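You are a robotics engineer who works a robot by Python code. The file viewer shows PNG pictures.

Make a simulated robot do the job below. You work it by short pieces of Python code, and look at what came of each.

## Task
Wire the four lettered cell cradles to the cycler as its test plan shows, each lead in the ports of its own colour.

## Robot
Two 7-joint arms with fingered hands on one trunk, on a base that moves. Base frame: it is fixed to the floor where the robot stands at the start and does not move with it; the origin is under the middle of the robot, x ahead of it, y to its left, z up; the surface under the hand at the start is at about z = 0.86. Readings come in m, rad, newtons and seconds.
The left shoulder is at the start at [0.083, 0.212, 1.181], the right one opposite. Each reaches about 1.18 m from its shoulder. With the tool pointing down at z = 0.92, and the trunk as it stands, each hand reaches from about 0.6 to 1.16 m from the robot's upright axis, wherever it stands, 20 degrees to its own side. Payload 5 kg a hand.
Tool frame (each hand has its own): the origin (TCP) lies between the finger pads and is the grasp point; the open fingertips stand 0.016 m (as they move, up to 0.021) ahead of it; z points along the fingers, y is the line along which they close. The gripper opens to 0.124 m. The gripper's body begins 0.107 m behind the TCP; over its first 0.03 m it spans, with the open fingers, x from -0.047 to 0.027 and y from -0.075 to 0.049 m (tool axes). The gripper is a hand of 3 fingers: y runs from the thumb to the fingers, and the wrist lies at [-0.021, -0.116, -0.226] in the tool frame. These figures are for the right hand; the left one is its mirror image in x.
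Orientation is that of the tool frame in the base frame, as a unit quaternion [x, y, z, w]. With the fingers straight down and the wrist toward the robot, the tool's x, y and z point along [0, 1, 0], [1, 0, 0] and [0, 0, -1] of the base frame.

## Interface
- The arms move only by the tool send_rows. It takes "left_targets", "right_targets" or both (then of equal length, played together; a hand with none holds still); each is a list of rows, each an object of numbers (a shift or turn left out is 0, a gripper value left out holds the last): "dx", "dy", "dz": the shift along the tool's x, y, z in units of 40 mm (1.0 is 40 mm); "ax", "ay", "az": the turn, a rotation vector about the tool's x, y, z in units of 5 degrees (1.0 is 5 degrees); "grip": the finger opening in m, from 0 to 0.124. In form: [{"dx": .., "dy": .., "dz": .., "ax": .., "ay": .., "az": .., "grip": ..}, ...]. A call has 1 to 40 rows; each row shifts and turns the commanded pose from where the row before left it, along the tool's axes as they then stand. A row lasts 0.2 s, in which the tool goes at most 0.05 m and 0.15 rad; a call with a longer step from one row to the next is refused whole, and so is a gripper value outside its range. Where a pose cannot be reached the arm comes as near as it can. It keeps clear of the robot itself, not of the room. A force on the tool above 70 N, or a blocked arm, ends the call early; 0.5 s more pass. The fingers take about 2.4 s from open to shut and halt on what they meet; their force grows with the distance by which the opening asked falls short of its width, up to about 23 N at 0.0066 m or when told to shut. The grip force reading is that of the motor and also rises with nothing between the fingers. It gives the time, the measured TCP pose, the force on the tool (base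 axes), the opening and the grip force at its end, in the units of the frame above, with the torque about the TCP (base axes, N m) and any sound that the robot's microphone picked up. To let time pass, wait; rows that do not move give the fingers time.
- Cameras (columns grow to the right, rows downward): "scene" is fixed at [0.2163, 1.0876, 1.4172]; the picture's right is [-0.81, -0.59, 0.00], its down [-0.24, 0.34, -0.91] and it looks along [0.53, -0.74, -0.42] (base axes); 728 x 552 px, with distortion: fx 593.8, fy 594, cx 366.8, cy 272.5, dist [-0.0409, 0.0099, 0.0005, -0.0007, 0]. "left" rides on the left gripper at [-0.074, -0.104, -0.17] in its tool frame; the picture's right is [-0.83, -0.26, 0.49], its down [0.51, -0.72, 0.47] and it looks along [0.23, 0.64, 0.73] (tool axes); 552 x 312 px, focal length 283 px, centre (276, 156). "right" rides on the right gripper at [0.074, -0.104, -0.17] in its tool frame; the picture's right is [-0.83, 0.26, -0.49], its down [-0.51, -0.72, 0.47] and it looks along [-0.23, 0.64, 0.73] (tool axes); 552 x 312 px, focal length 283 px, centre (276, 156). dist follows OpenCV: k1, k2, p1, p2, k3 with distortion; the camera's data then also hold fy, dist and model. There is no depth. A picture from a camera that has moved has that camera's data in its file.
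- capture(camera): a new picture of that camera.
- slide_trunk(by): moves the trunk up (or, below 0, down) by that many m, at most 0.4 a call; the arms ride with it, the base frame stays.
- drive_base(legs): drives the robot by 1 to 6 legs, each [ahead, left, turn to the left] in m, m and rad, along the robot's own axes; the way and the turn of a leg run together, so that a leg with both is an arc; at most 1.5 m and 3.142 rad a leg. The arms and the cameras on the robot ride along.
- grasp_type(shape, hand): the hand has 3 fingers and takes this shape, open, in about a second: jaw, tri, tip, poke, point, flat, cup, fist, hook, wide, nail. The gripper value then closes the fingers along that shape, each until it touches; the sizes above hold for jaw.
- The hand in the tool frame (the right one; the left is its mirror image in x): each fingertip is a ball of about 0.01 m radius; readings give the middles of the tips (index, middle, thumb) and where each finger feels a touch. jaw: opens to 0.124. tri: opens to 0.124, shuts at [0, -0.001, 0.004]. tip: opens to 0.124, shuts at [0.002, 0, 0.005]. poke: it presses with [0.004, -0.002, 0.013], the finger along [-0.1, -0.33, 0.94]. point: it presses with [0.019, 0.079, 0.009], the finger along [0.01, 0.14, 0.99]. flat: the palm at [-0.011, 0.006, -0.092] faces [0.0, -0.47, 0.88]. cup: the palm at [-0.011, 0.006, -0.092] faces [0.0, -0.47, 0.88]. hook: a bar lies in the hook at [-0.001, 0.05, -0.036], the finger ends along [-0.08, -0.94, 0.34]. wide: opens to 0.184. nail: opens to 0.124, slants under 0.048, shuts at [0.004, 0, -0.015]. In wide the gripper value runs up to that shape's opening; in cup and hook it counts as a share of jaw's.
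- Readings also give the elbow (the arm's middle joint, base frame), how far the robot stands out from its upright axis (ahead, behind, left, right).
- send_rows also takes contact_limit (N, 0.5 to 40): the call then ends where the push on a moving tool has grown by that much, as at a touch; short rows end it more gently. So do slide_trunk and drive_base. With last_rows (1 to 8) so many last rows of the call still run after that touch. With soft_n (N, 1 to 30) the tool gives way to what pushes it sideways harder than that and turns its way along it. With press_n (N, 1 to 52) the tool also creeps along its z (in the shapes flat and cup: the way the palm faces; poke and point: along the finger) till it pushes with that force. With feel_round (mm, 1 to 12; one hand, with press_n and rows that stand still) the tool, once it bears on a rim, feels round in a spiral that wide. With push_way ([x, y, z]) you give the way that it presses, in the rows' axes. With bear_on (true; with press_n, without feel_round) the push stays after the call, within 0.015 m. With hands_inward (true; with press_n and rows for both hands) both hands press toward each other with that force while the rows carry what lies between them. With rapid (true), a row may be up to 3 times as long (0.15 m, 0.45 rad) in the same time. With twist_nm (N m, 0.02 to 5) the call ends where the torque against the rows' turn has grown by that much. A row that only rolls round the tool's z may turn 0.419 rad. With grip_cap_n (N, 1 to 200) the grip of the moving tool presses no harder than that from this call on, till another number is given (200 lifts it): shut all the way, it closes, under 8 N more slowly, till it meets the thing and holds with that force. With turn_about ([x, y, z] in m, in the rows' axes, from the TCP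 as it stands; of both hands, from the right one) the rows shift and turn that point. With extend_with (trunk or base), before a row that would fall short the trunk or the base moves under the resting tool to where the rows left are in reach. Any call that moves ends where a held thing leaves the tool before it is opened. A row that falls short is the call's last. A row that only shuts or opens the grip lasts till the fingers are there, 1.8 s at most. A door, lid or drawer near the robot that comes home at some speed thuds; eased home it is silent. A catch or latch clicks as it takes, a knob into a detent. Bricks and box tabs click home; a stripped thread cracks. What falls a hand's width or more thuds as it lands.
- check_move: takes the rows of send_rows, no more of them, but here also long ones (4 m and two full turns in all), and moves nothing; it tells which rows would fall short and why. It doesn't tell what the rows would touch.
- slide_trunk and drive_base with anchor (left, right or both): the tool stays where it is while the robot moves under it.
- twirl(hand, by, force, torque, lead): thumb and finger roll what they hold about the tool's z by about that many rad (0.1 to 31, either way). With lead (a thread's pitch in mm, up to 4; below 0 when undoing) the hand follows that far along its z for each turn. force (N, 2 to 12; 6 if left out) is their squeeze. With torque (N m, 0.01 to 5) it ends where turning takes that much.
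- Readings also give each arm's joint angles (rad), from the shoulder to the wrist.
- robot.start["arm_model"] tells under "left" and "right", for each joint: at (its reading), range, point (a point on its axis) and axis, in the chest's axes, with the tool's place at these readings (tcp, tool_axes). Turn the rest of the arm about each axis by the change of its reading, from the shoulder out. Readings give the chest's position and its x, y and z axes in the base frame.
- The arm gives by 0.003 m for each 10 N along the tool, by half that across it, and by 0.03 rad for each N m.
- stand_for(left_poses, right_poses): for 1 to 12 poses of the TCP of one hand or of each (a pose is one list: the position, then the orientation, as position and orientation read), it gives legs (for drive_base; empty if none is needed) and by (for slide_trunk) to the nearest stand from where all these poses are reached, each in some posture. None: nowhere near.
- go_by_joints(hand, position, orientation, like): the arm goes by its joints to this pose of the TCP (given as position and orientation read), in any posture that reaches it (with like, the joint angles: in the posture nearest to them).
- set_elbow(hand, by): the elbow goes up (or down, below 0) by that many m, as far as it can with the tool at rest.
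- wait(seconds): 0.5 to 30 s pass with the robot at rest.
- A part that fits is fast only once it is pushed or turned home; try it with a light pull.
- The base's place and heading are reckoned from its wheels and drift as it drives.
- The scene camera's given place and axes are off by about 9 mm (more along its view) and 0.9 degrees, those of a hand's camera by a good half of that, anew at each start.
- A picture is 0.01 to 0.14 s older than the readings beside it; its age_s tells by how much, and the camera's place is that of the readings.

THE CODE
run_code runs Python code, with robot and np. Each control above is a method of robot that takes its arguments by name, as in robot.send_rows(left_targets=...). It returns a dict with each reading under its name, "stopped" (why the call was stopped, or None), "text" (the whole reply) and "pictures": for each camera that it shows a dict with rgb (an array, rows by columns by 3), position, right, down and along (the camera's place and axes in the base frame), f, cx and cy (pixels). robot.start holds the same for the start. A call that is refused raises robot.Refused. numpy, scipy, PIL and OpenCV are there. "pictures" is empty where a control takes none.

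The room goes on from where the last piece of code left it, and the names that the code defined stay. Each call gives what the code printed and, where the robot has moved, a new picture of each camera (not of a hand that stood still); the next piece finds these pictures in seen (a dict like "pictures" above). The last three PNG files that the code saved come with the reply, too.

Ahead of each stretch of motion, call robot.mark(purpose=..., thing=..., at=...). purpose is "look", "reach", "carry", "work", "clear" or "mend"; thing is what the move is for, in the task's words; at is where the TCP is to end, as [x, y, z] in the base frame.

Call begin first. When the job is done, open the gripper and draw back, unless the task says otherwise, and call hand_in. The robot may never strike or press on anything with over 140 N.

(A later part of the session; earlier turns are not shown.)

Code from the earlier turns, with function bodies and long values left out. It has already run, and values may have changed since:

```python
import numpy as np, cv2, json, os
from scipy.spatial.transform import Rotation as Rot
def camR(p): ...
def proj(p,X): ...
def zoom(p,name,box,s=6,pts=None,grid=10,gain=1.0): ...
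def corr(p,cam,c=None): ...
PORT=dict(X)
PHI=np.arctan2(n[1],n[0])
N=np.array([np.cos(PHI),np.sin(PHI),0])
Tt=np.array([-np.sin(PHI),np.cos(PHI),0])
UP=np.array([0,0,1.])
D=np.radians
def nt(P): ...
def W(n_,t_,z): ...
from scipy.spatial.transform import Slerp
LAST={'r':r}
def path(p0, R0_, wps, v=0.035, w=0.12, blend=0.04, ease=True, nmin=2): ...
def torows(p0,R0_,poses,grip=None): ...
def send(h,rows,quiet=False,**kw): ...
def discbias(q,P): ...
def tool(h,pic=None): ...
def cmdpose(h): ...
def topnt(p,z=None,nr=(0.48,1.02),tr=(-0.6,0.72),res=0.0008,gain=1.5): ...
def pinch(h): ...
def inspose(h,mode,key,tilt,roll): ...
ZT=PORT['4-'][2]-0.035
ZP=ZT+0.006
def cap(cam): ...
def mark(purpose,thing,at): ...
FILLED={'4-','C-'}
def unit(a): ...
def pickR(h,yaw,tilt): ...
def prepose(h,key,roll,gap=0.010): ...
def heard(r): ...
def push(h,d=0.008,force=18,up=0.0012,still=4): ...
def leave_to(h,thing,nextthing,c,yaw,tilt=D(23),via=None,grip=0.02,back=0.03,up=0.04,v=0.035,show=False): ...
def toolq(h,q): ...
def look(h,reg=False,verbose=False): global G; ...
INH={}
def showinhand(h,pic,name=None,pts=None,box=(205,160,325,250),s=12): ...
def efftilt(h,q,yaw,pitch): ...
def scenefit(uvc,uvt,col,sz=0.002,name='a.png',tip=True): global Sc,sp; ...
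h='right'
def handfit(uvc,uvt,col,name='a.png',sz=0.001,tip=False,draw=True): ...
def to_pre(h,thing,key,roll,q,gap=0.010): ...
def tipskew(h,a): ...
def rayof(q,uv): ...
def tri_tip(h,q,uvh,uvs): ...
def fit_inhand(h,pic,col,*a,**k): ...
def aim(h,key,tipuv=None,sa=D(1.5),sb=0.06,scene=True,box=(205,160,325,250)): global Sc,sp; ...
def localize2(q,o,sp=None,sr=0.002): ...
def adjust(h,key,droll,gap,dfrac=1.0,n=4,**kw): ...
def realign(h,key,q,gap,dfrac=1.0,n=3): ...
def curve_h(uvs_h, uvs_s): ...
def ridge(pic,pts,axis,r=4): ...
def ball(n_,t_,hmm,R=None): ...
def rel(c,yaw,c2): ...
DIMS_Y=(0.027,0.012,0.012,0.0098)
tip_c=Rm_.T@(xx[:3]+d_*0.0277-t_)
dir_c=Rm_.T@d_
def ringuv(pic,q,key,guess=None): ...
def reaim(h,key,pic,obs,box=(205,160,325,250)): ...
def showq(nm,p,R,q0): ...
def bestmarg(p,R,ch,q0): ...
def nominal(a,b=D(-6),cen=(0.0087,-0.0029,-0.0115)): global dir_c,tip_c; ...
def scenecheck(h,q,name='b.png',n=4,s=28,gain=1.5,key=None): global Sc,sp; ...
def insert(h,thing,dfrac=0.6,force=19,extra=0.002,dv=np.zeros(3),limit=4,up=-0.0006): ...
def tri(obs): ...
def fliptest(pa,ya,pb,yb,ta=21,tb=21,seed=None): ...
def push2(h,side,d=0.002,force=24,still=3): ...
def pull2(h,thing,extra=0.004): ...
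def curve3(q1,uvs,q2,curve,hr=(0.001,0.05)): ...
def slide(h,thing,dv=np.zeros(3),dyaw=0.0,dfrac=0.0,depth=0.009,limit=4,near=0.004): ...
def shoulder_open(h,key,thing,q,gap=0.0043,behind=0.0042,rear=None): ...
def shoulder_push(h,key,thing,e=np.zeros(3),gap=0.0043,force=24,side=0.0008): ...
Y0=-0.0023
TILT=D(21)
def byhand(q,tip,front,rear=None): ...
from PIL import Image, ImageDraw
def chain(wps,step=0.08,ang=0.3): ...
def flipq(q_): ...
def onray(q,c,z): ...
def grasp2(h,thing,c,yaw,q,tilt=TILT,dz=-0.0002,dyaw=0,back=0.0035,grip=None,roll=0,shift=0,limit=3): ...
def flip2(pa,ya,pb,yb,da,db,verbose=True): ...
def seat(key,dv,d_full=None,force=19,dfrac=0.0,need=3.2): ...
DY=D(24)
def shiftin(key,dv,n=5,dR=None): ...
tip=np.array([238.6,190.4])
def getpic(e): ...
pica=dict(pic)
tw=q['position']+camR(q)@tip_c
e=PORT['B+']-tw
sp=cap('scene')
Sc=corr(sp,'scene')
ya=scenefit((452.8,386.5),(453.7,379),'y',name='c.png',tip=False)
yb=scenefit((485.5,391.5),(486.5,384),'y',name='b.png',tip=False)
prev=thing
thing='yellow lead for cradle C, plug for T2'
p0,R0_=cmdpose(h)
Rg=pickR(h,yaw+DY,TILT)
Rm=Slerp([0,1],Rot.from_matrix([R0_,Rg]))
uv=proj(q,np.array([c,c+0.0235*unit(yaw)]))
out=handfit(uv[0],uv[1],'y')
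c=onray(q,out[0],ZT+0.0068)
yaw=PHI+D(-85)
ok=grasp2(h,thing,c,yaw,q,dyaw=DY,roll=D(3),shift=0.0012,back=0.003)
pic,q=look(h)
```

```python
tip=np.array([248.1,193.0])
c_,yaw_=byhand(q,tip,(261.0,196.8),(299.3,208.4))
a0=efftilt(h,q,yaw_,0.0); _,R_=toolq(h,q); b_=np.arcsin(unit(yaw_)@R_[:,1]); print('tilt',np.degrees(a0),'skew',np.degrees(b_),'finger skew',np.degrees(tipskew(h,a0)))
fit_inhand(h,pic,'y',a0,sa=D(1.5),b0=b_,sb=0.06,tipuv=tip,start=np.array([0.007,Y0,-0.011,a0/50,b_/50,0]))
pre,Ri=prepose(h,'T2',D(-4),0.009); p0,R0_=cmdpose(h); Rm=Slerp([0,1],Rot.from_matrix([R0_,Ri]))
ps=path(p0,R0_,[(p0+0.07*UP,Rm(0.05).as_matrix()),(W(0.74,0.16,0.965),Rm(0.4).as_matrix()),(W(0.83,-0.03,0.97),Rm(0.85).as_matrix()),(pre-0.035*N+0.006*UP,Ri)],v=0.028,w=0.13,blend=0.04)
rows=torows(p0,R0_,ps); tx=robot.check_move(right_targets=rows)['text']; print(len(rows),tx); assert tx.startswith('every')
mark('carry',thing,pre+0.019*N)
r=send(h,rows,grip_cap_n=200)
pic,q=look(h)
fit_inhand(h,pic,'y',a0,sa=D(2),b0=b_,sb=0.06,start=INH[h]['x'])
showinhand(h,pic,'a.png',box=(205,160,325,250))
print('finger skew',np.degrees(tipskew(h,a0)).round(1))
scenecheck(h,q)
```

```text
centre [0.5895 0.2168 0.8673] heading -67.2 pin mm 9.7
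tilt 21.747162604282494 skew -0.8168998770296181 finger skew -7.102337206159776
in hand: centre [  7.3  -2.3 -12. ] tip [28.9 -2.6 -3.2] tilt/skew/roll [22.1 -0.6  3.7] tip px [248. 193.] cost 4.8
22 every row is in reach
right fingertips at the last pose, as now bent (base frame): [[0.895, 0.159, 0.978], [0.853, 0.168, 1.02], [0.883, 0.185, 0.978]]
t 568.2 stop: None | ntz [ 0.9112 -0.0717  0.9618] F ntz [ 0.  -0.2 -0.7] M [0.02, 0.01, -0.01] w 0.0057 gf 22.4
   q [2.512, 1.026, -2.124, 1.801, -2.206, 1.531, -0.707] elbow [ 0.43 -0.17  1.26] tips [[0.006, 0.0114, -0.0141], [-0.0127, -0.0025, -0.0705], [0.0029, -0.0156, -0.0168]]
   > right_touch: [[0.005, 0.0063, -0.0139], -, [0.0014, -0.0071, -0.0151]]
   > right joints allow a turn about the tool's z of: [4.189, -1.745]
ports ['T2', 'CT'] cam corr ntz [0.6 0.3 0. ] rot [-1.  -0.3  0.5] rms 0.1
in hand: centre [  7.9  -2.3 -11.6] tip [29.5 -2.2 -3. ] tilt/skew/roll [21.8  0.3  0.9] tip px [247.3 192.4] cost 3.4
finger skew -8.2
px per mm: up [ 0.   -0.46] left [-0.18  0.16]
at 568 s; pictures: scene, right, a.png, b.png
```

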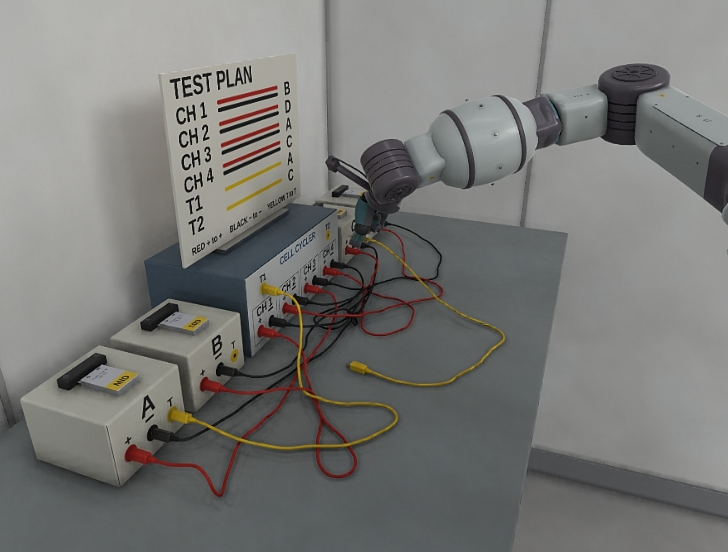

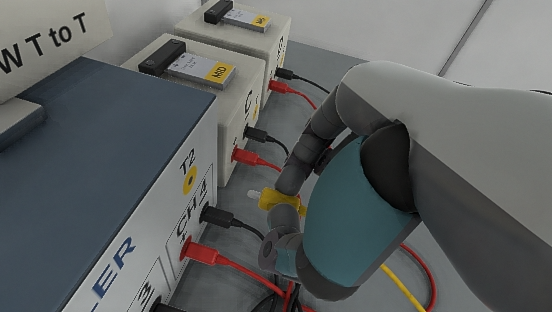

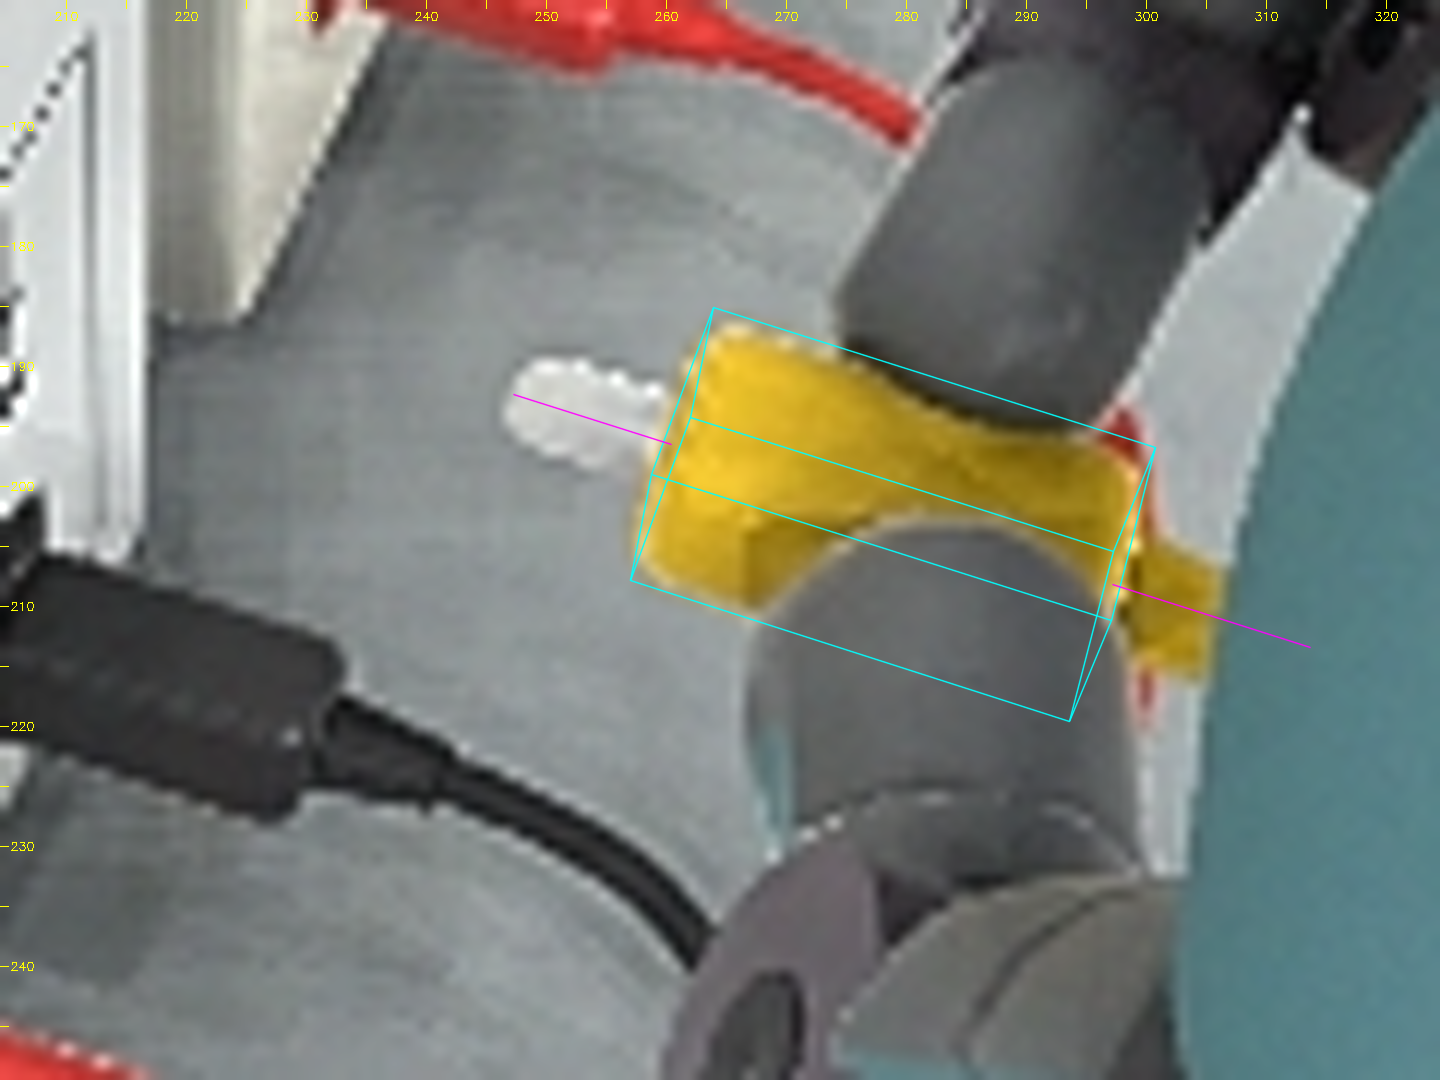

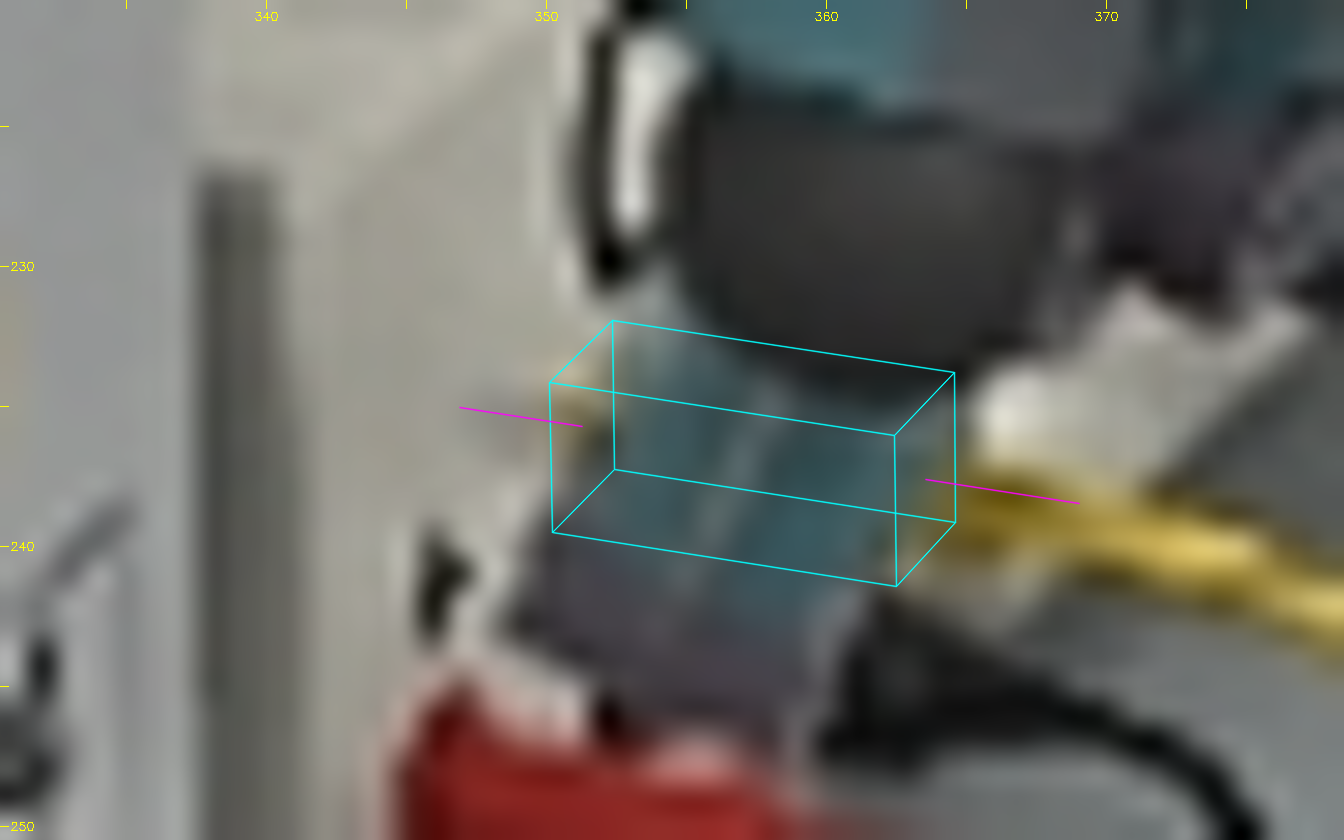

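```python
tip=np.array([246.7,192.6])
fit_inhand(h,pic,'y',a0,sa=D(1.5),b0=D(0),sb=0.04,tipuv=tip,start=INH[h]['x'])
r=to_pre(h,thing,'T2',D(-4),q,gap=0.009)
pic,q,e=aim(h,'T2',tipuv=tip,scene=False)
scenecheck(h,q,key='T2')
```

```text
in hand: centre [  8.1  -2.4 -11.6] tip [29.7 -2.6 -3.1] tilt/skew/roll [21.5 -0.6  0.3] tip px [246.9 192.6] cost 4.0
t 569.6 stop: None | ntz [ 0.9463 -0.0724  0.9569] F ntz [-0.8 -0.6  0.1] M [0.01, -0.02, 0.01] w 0.0057 gf 23.0
   q [2.473, 0.96, -2.105, 1.693, -2.189, 1.499, -0.735] elbow [ 0.46 -0.15  1.26] tips [[0.006, 0.0114, -0.0141], [-0.0127, -0.0025, -0.0705], [0.0029, -0.0156, -0.0168]]
   > right_touch: [[0.0055, 0.0066, -0.0128], -, [0.0018, -0.007, -0.0149]]
   > right joints allow a turn about the tool's z of: [4.189, -1.745]
ports [] cam corr ntz [0. 0. 0.] rot [0. 0. 0.] rms None
in hand: centre [  7.9  -2.3 -11. ] tip [29.7 -2.3 -2.6] tilt/skew/roll [21.  -0.  -1.3] tip px [246.9 192.5] cost 2.2
port-tip mm [ 6.8 -0.9  0.5] dir [ 1.    -0.005  0.012] finger skew -8.2
px per mm: up [-0.   -0.45] left [-0.19  0.16]
at 570 s; pictures: scene, right, a.png, b.png
```

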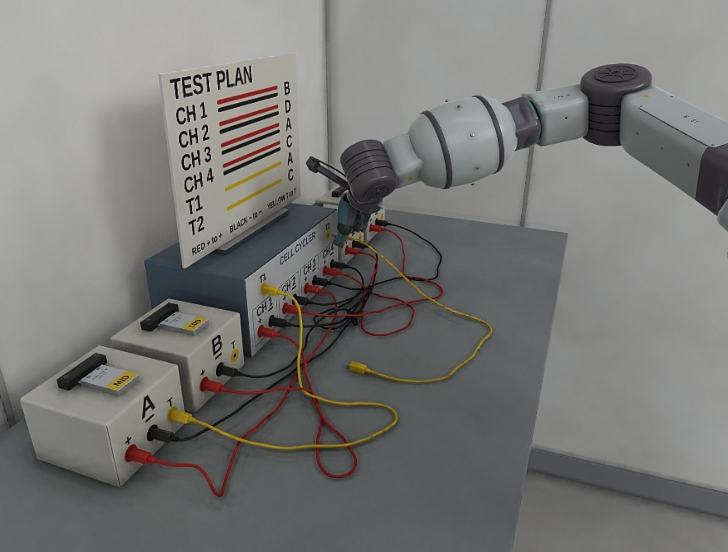

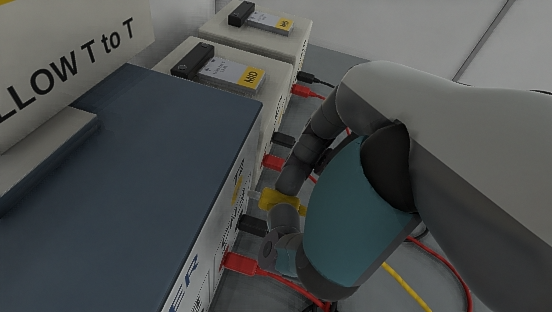

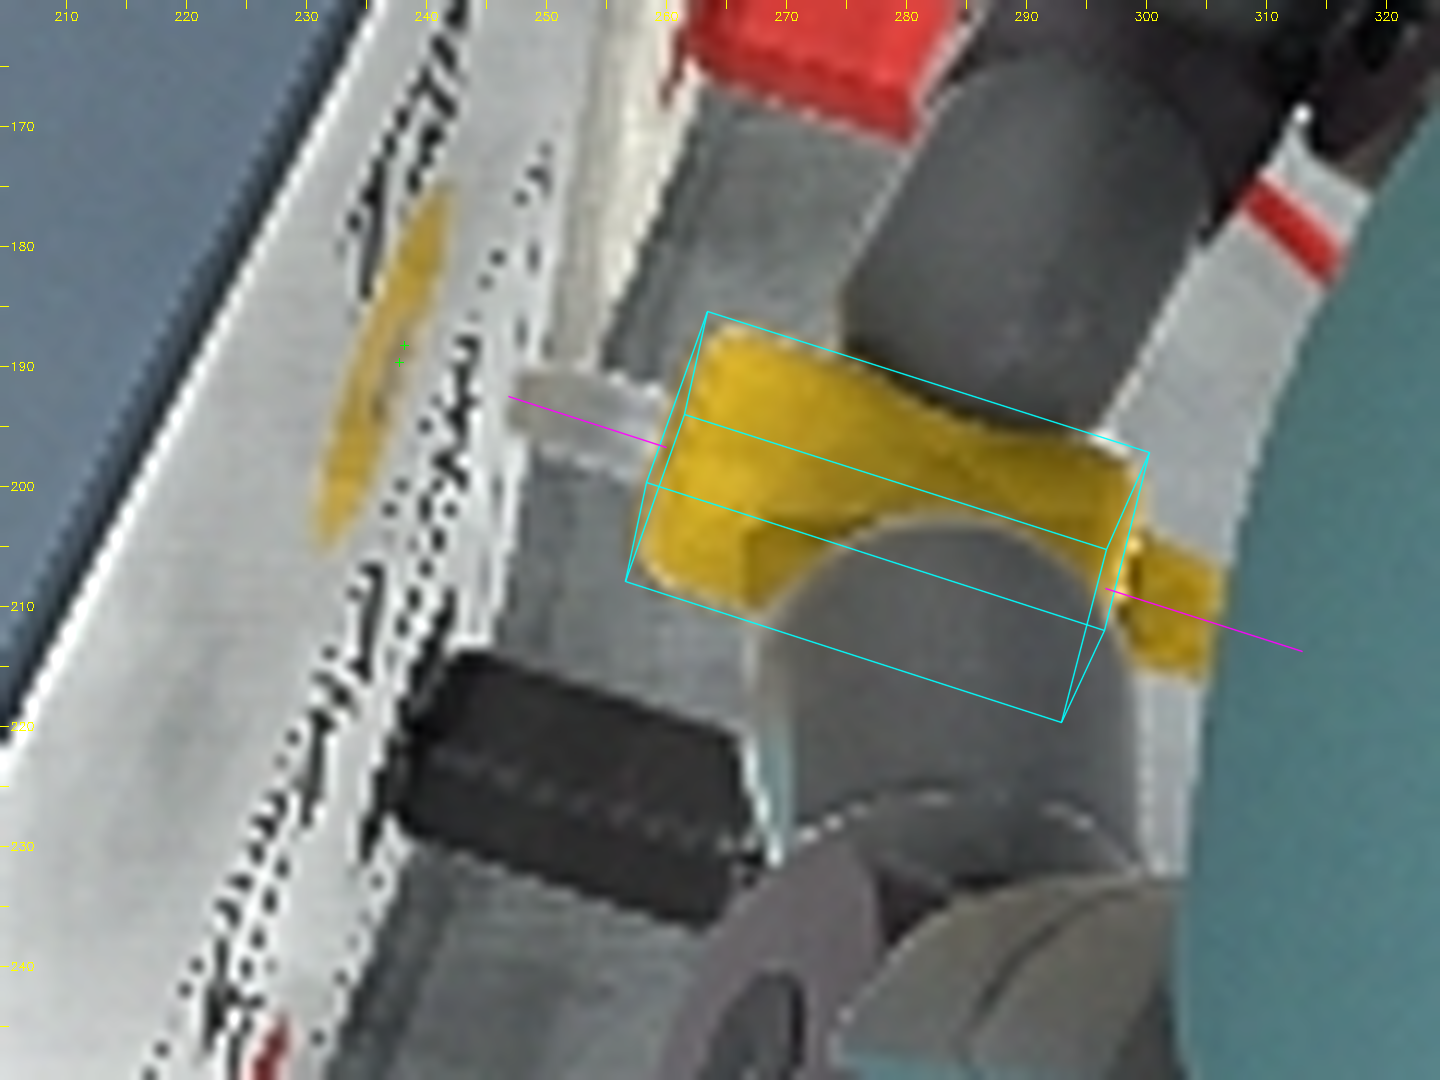

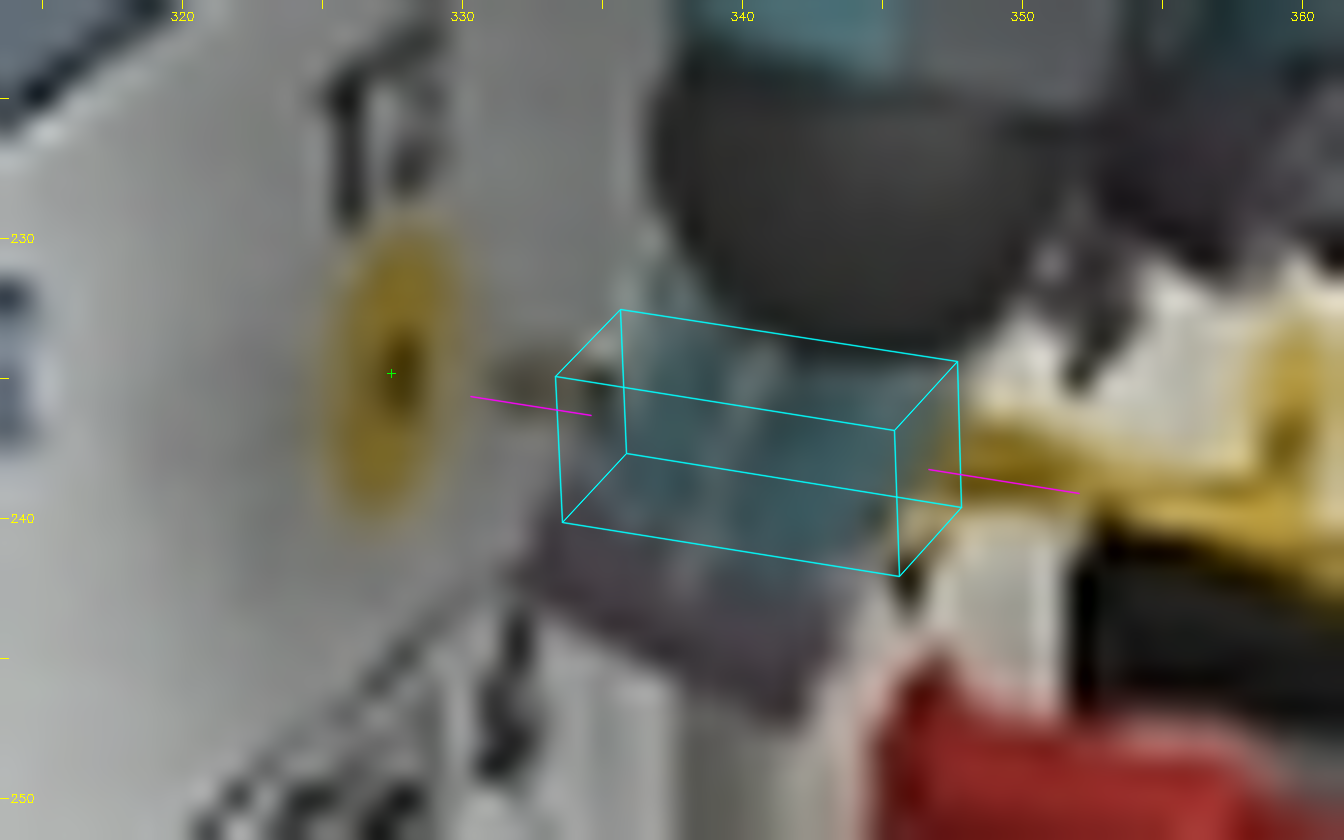

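```python
b,_=discbias(q,PORT['T2'])
q,e=reaim(h,'T2',pic,{'T2':np.array([236.5,190.1])-b})
dep=slide(h,thing,dv=-0.0003*UP,depth=0.007,limit=3.5)
pic,q=look(h)
zoom(pic,'a.png',(205,160,325,250),11,gain=1.7,grid=5,pts=proj(q,PORT['T2'][None]))
scenecheck(h,q,key='T2')
```

```text
cam corr ntz [-0.5 -1.6  0. ] rot [-0.3  0.  -0.1]
port-tip mm [7.3 0.8 0.4] dir [ 1.    -0.005  0.012]
slide in: stopped tip past port mm: reading [ 2.1 -0.5  0.5] cmd [ 3.1 -0.6 -0.1] F [-0.3  0.1 -0.7] [] [[0.0051, 0.0062, -0.0132], None, [0.0013, -0.0063, -0.0152]]
ports [] cam corr ntz [0. 0. 0.] rot [0. 0. 0.] rms None
px per mm: up [-0.01 -0.45] left [-0.19  0.16]
at 572 s; pictures: scene, right, a.png, b.png
```

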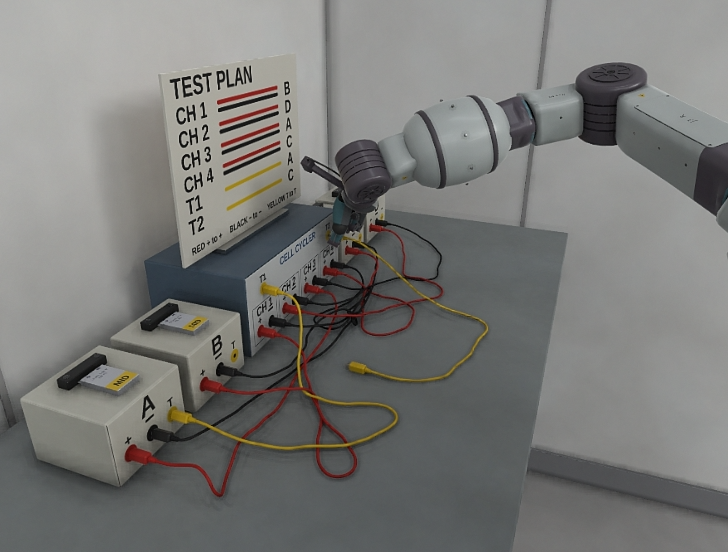

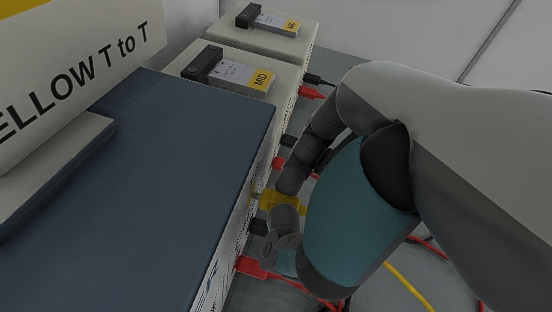

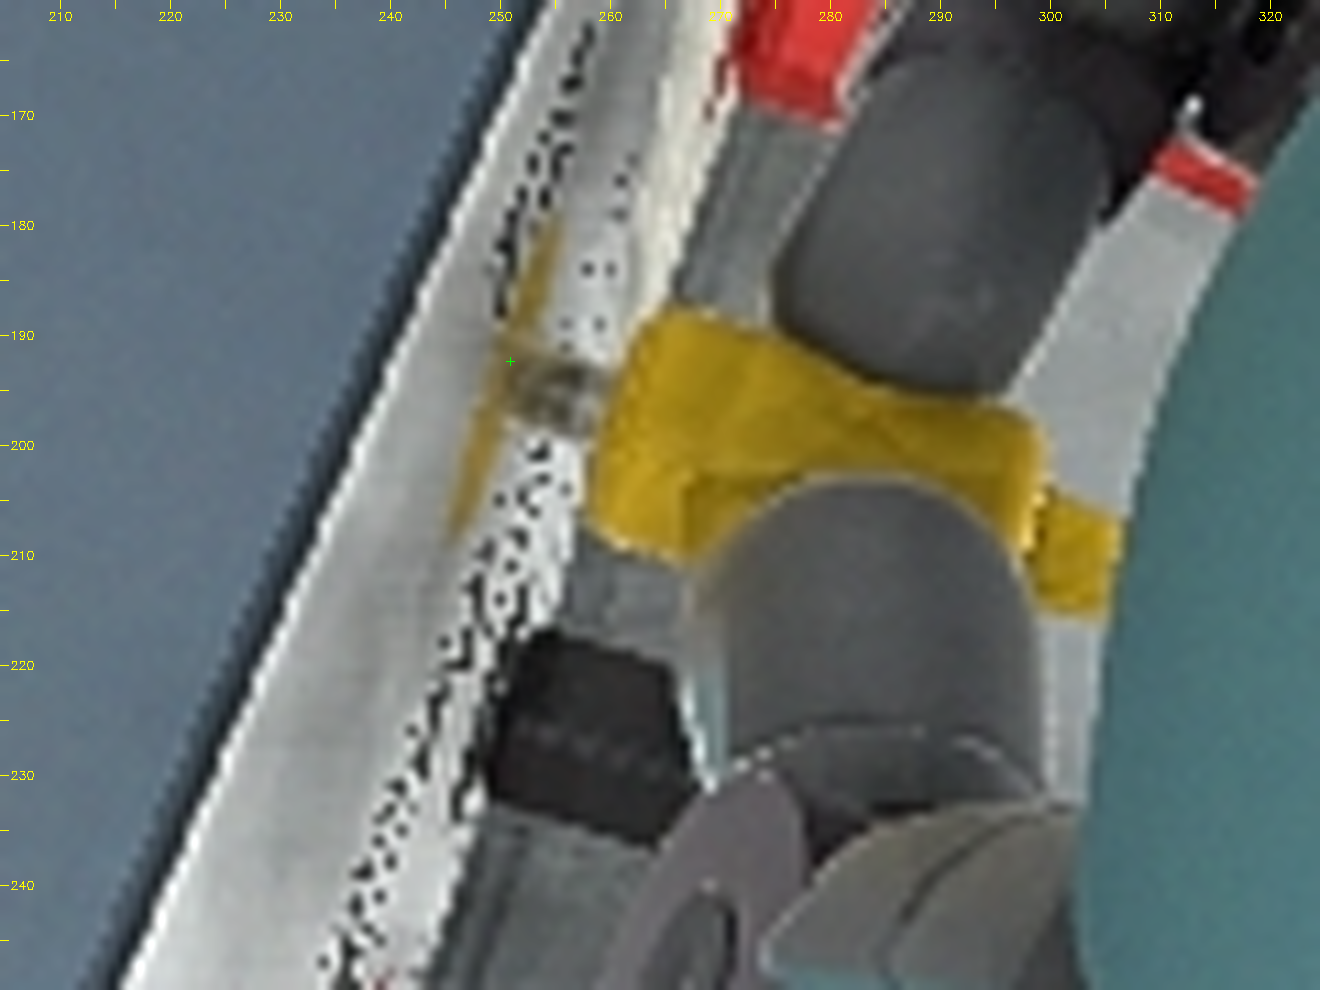

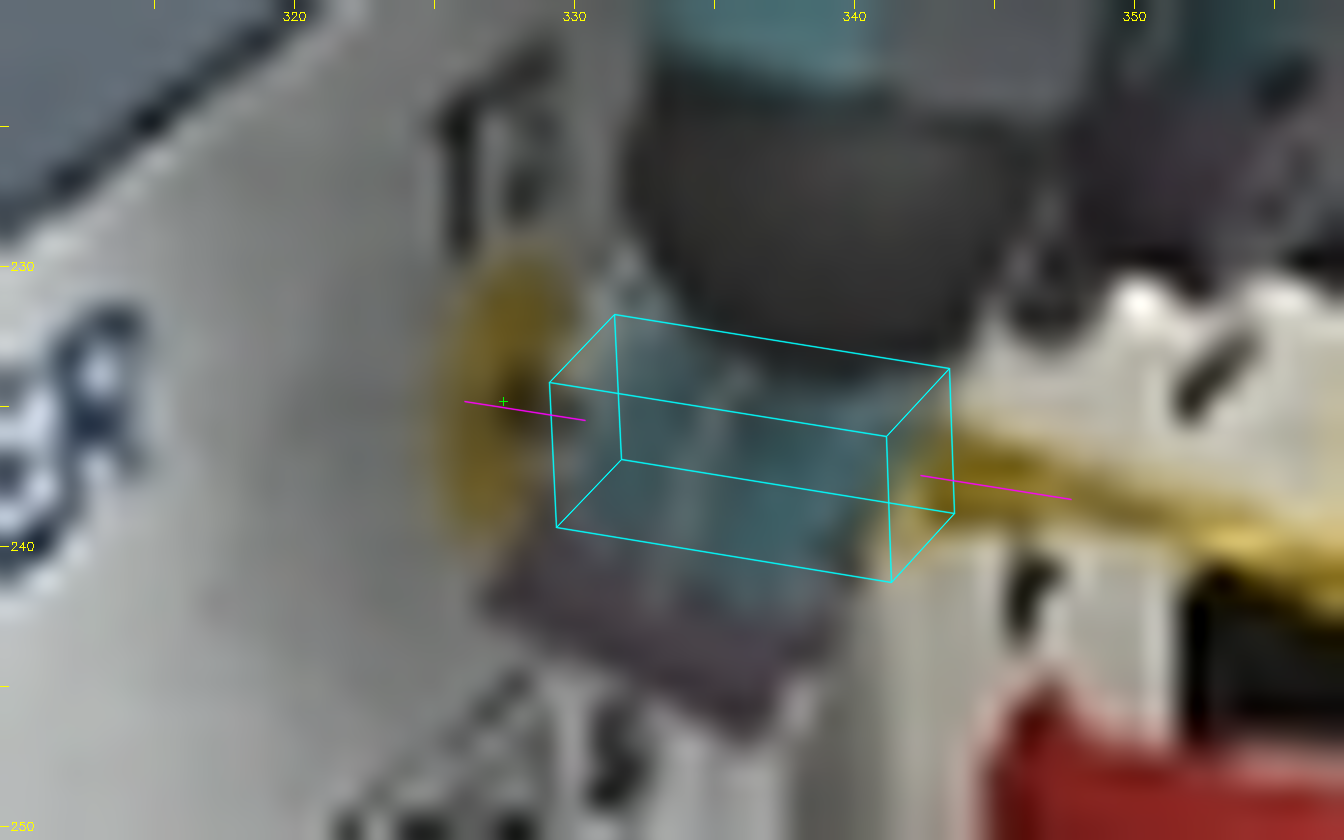

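```python
mark('work',thing,tool(h)[0]+0.008*N)
r=push(h,d=0.009,force=20,up=0.0,still=3)
print(r[h+'_fingertips'])
if heard(r):
    pull2(h,thing,extra=0.001); FILLED.add('T2')
pic,q=look(h)
zoom(pic,'a.png',(205,160,325,250),10,gain=1.6,grid=5,pts=proj(q,np.array([PORT['T2'],PORT['T2']-0.027*N])))
```

```text
push: F [-16.   -0.2  -0.9] last [-17.1   0.5   0. ] moved mm [10.7 -0.9  0.7] w 0.0063 gf 23.3 None ['heard: snap'] touch [[0.0027, 0.0061, -0.0119], None, [-0.0007, -0.0069, -0.0135]]
[[0.006, 0.0114, -0.0141], [-0.0127, -0.0025, -0.0705], [0.0013, -0.0146, -0.0174]]
pull: F [ 7.6 -1.5 -0.4] last [ 5.6 -1.5 -1. ] moved mm [-5.3  0.3 -1. ] w 0.0057 []
ports [] cam corr ntz [0. 0. 0.] rot [0. 0. 0.] rms None
at 575 s; pictures: scene, right, a.png
```

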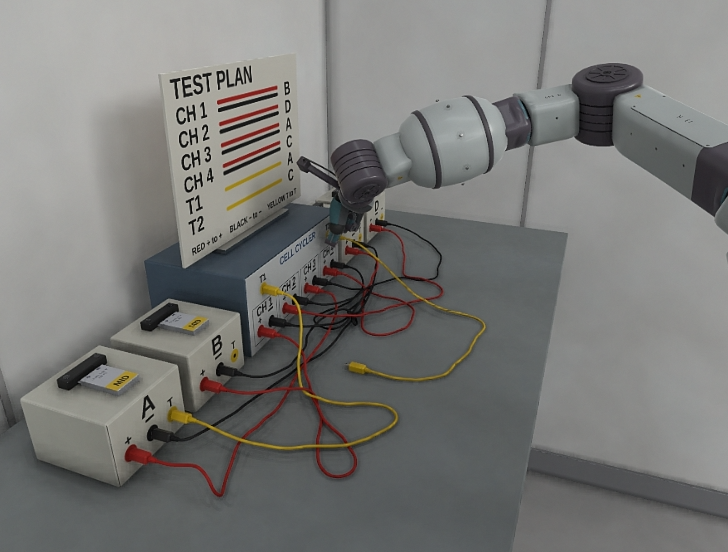

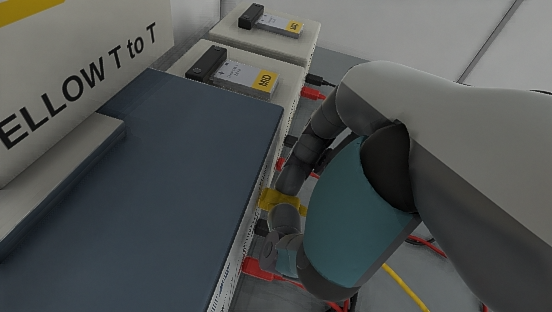

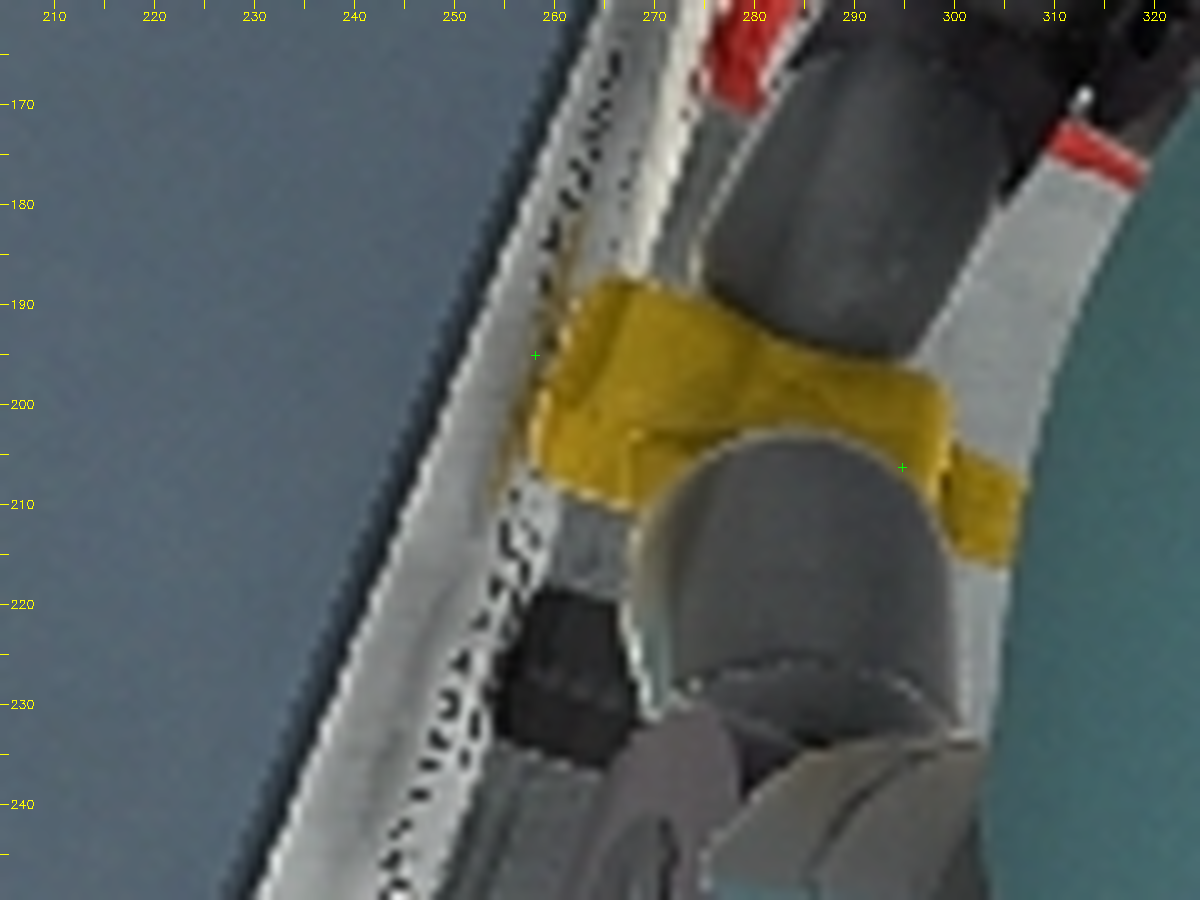

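```python
sp=cap('scene'); Sc=corr(sp,'scene')
yl=scenefit((358,368.3),(346,366),'y',name='b.png',tip=False)
c=onray(Sc,yl[0],ZP); yaw=yl[1]
Image.fromarray(topnt(sp,nr=(0.52,1.0),tr=(-0.45,0.5),res=0.0007)).save('c.png')
Rg=pickR(h,yaw,TILT); tgt=c-Rg@pinch(h); p0,R0_=cmdpose(h); b=p0-0.045*R0_[:,2]-0.005*N
pi_,Ri=inspose(h,1,'CT',TILT,D(26))
print(chain([(b,R0_),(tgt+0.04*UP,Rg),(tgt,Rg),(tgt+0.08*UP,Rg),(pi_-0.08*N+0.04*UP,Ri),(pi_-0.025*N,Ri),(pi_+0.008*N,Ri)]))
for nm,v in [('camera',[0.074,-0.104,-0.17]),('wrist',[-0.021,-0.116,-0.226]),('thumb knuckle',[0.003,-0.055,-0.02]),('index knuckle',[0.004,0.045,-0.025]),('index PIP',[0.0,0.07,-0.06])]: print(nm,nt(pi_+Ri@np.array(v)).round(3))
```

```text
plug ntz [0.7983 0.2281 0.8695] h mm 8.2 yaw/pitch/roll [-0.4  2.4 -5.5] tip h 9.4 cost 2.0
17 rows
every row is in reach
right fingertips at the last pose, as now bent (base frame): [[1.004, -0.003, 0.892], [0.97, -0.017, 0.941], [0.997, 0.019, 0.905]]
camera [ 0.987 -0.241  1.095]
wrist [ 0.88  -0.227  1.122]
thumb knuckle [ 0.969 -0.211  0.925]
index knuckle [ 0.955 -0.302  0.886]
index PIP [ 0.936 -0.337  0.905]
at 575 s; pictures: scene, b.png, c.png
```

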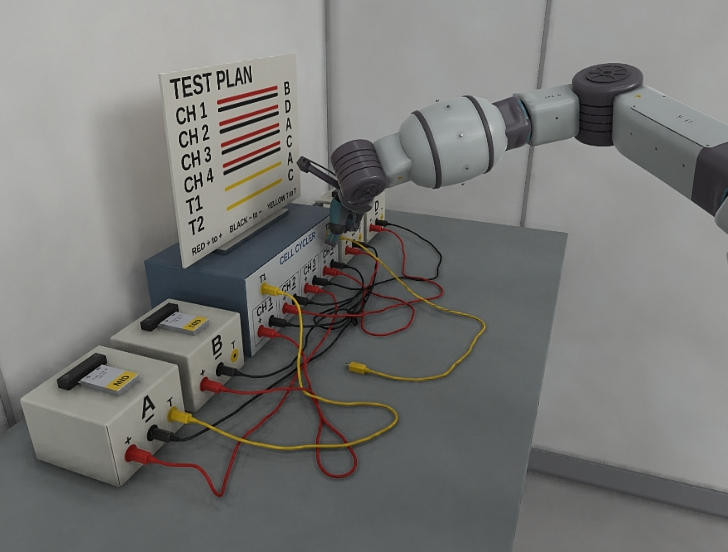

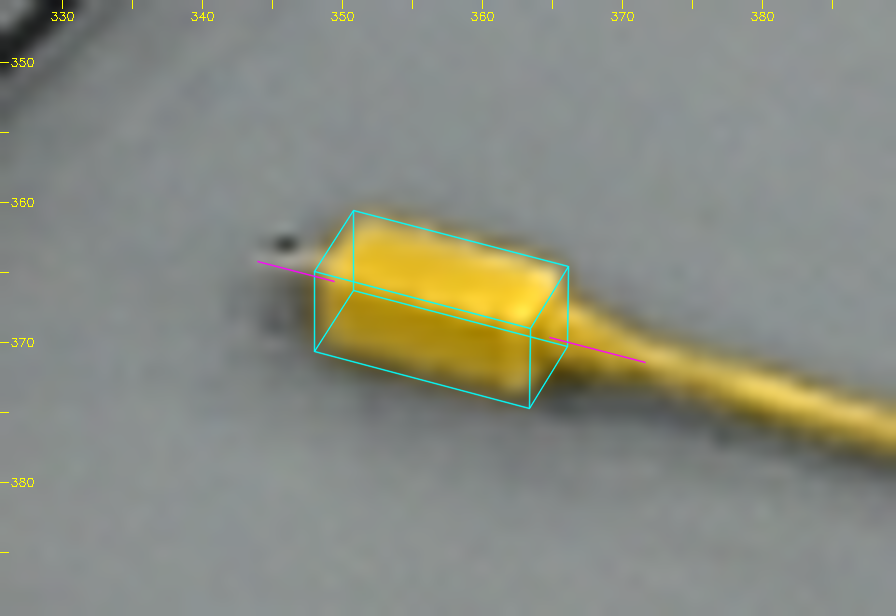

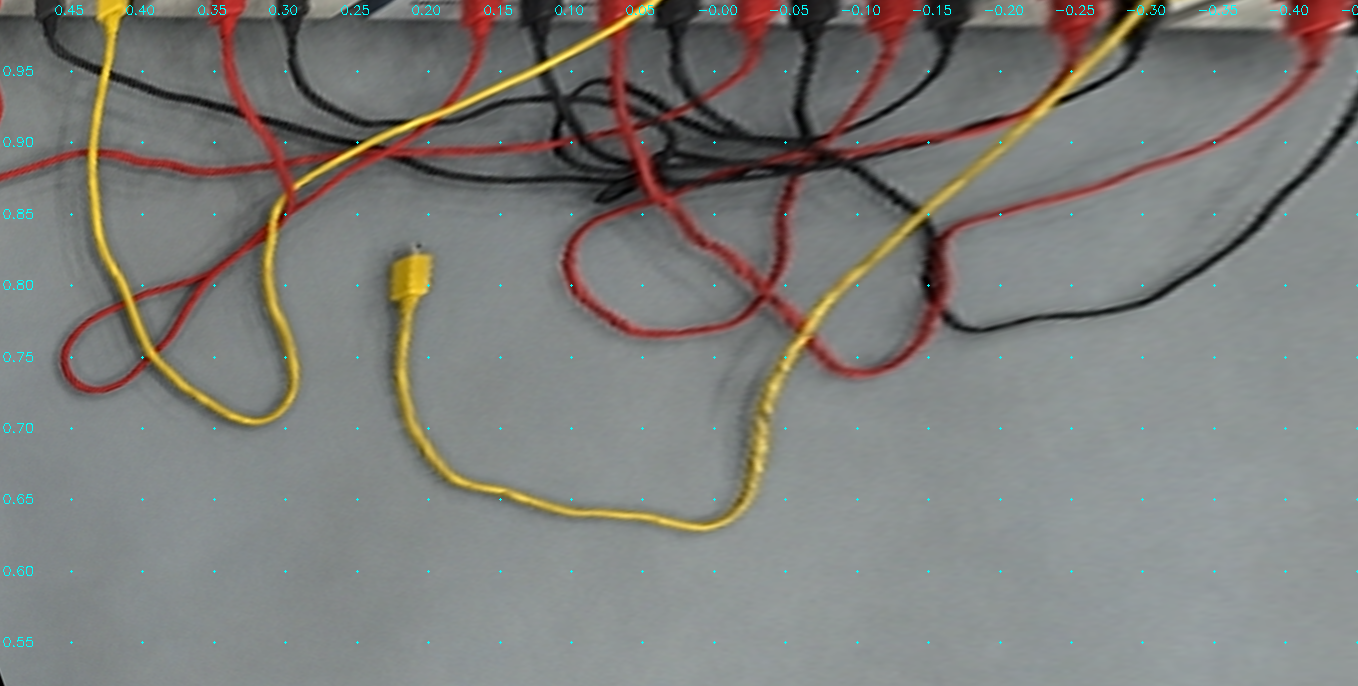

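```python
prev=thing; thing='yellow lead from T2, plug for cradle C T'
Rm=Slerp([0,1],Rot.from_matrix([R0_,Rg]))
r=leave_to(h,prev,thing,c,yaw,tilt=TILT,via=[(W(0.83,0.09,0.97),Rm(0.5).as_matrix())],grip=0.02,back=0.025,up=0.035)
pic,q=look(h)
uv=proj(q,np.array([c,c+0.0235*unit(yaw)])); print(uv.round(1))
out=handfit(uv[0],uv[1],'y')
```

```text
t 579.2 stop: None | ntz [0.7745 0.224  0.8919] F ntz [0.1 0.4 1.1] M [-0.01, 0.02, 0.0] w 0.021 gf 0.0
   q [2.384, 0.648, -2.061, 2.162, -1.916, 1.831, 0.087] elbow [ 0.57 -0.05  1.26] tips [[0.0049, 0.0202, -0.014], [-0.0124, -0.005, -0.0567], [0.0026, -0.0207, -0.0172]]
   > right joints allow a turn about the tool's z of: [3.491, -1.571]
ports [] cam corr ntz [0. 0. 0.] rot [0. 0. 0.] rms None
[[245.4 217. ]
 [216.8 211.1]]
plug ntz [0.7996 0.2279 0.8708] h mm 9.5 yaw/pitch/roll [-3.3  0.7  6. ] tip h 9.8 cost 6.4
at 579 s; pictures: scene, right, a.png
```

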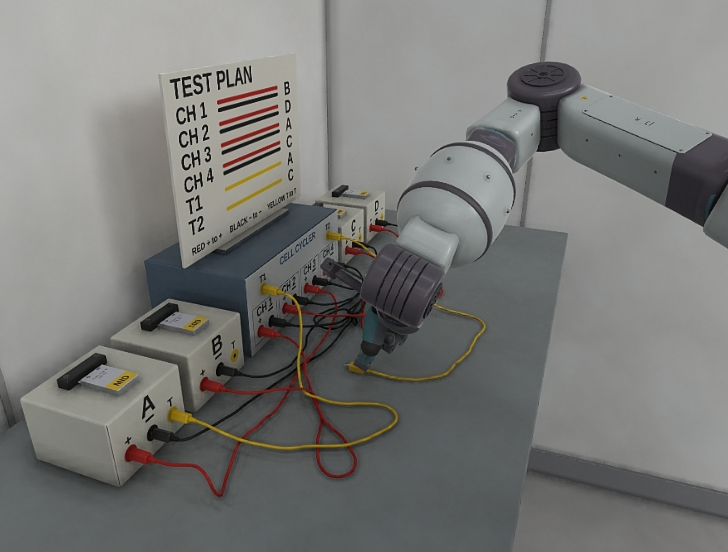

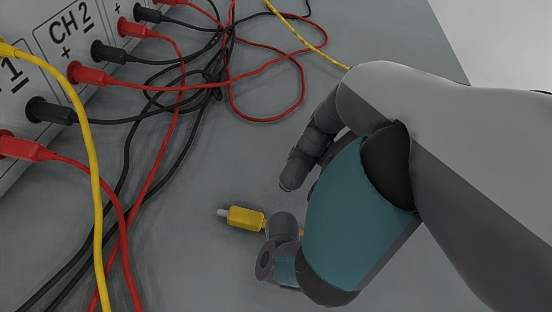

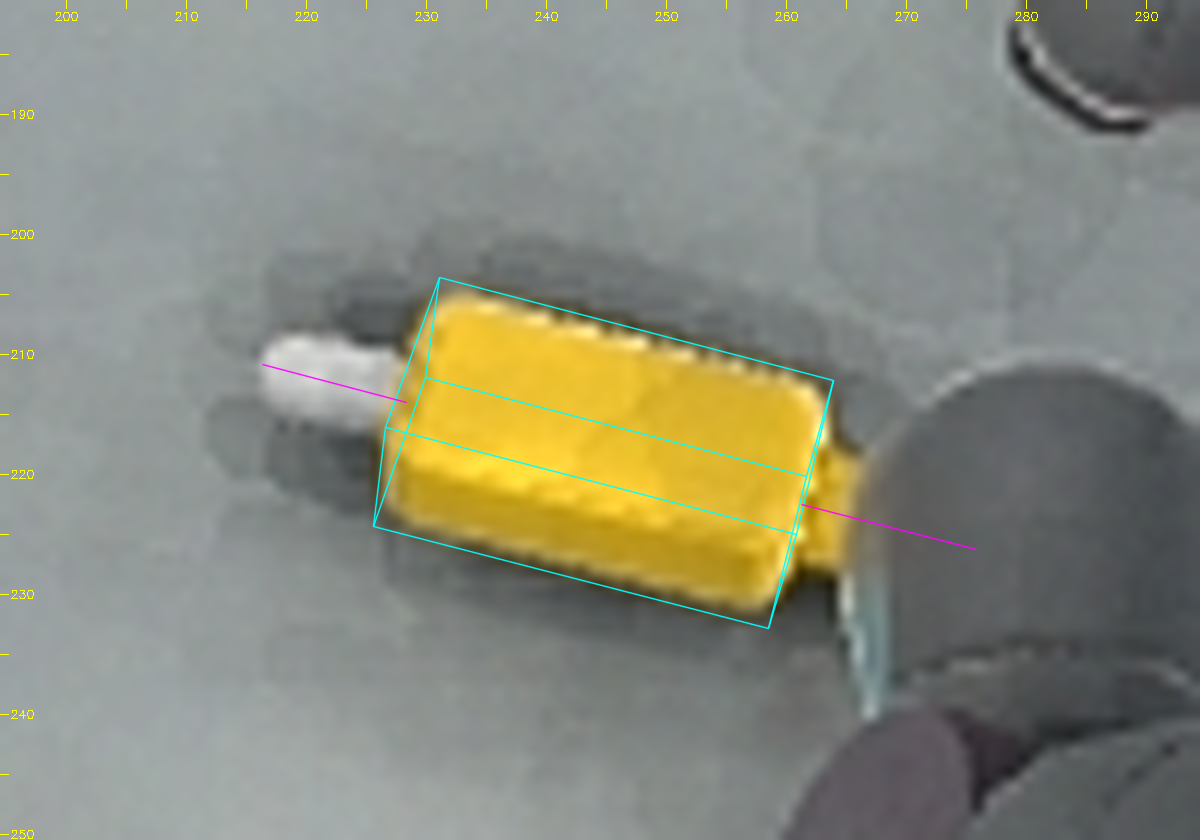

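```python
c=onray(q,out[0],ZT+0.007); yaw=PHI+D(-3)
ok=grasp2(h,thing,c,yaw,q,back=0.003)
pic,q=look(h)
zoom(pic,'a.png',(205,160,325,250),11,gain=1.6,grid=5)
```

```text
descent: None err mm [ 0.2 -2.3 -0.6] F [0.  0.  1.2] touch [None, None, [-0.0033, -0.0149, -0.0059]] elbow [ 0.59 -0.04  1.24]
eased up
closed: w 0.0085 gf 6.9 F [0.1 0.  0.2] touch [[0.0041, 0.0059, -0.0142], None, [0.0044, -0.0077, -0.0162]] tips [[0.0067, 0.0127, -0.0143], [-0.0133, -0.0049, -0.0657], [0.0026, -0.016, -0.017]]
ports [] cam corr ntz [0. 0. 0.] rot [0. 0. 0.] rms None
at 583 s; pictures: scene, right, a.png
```

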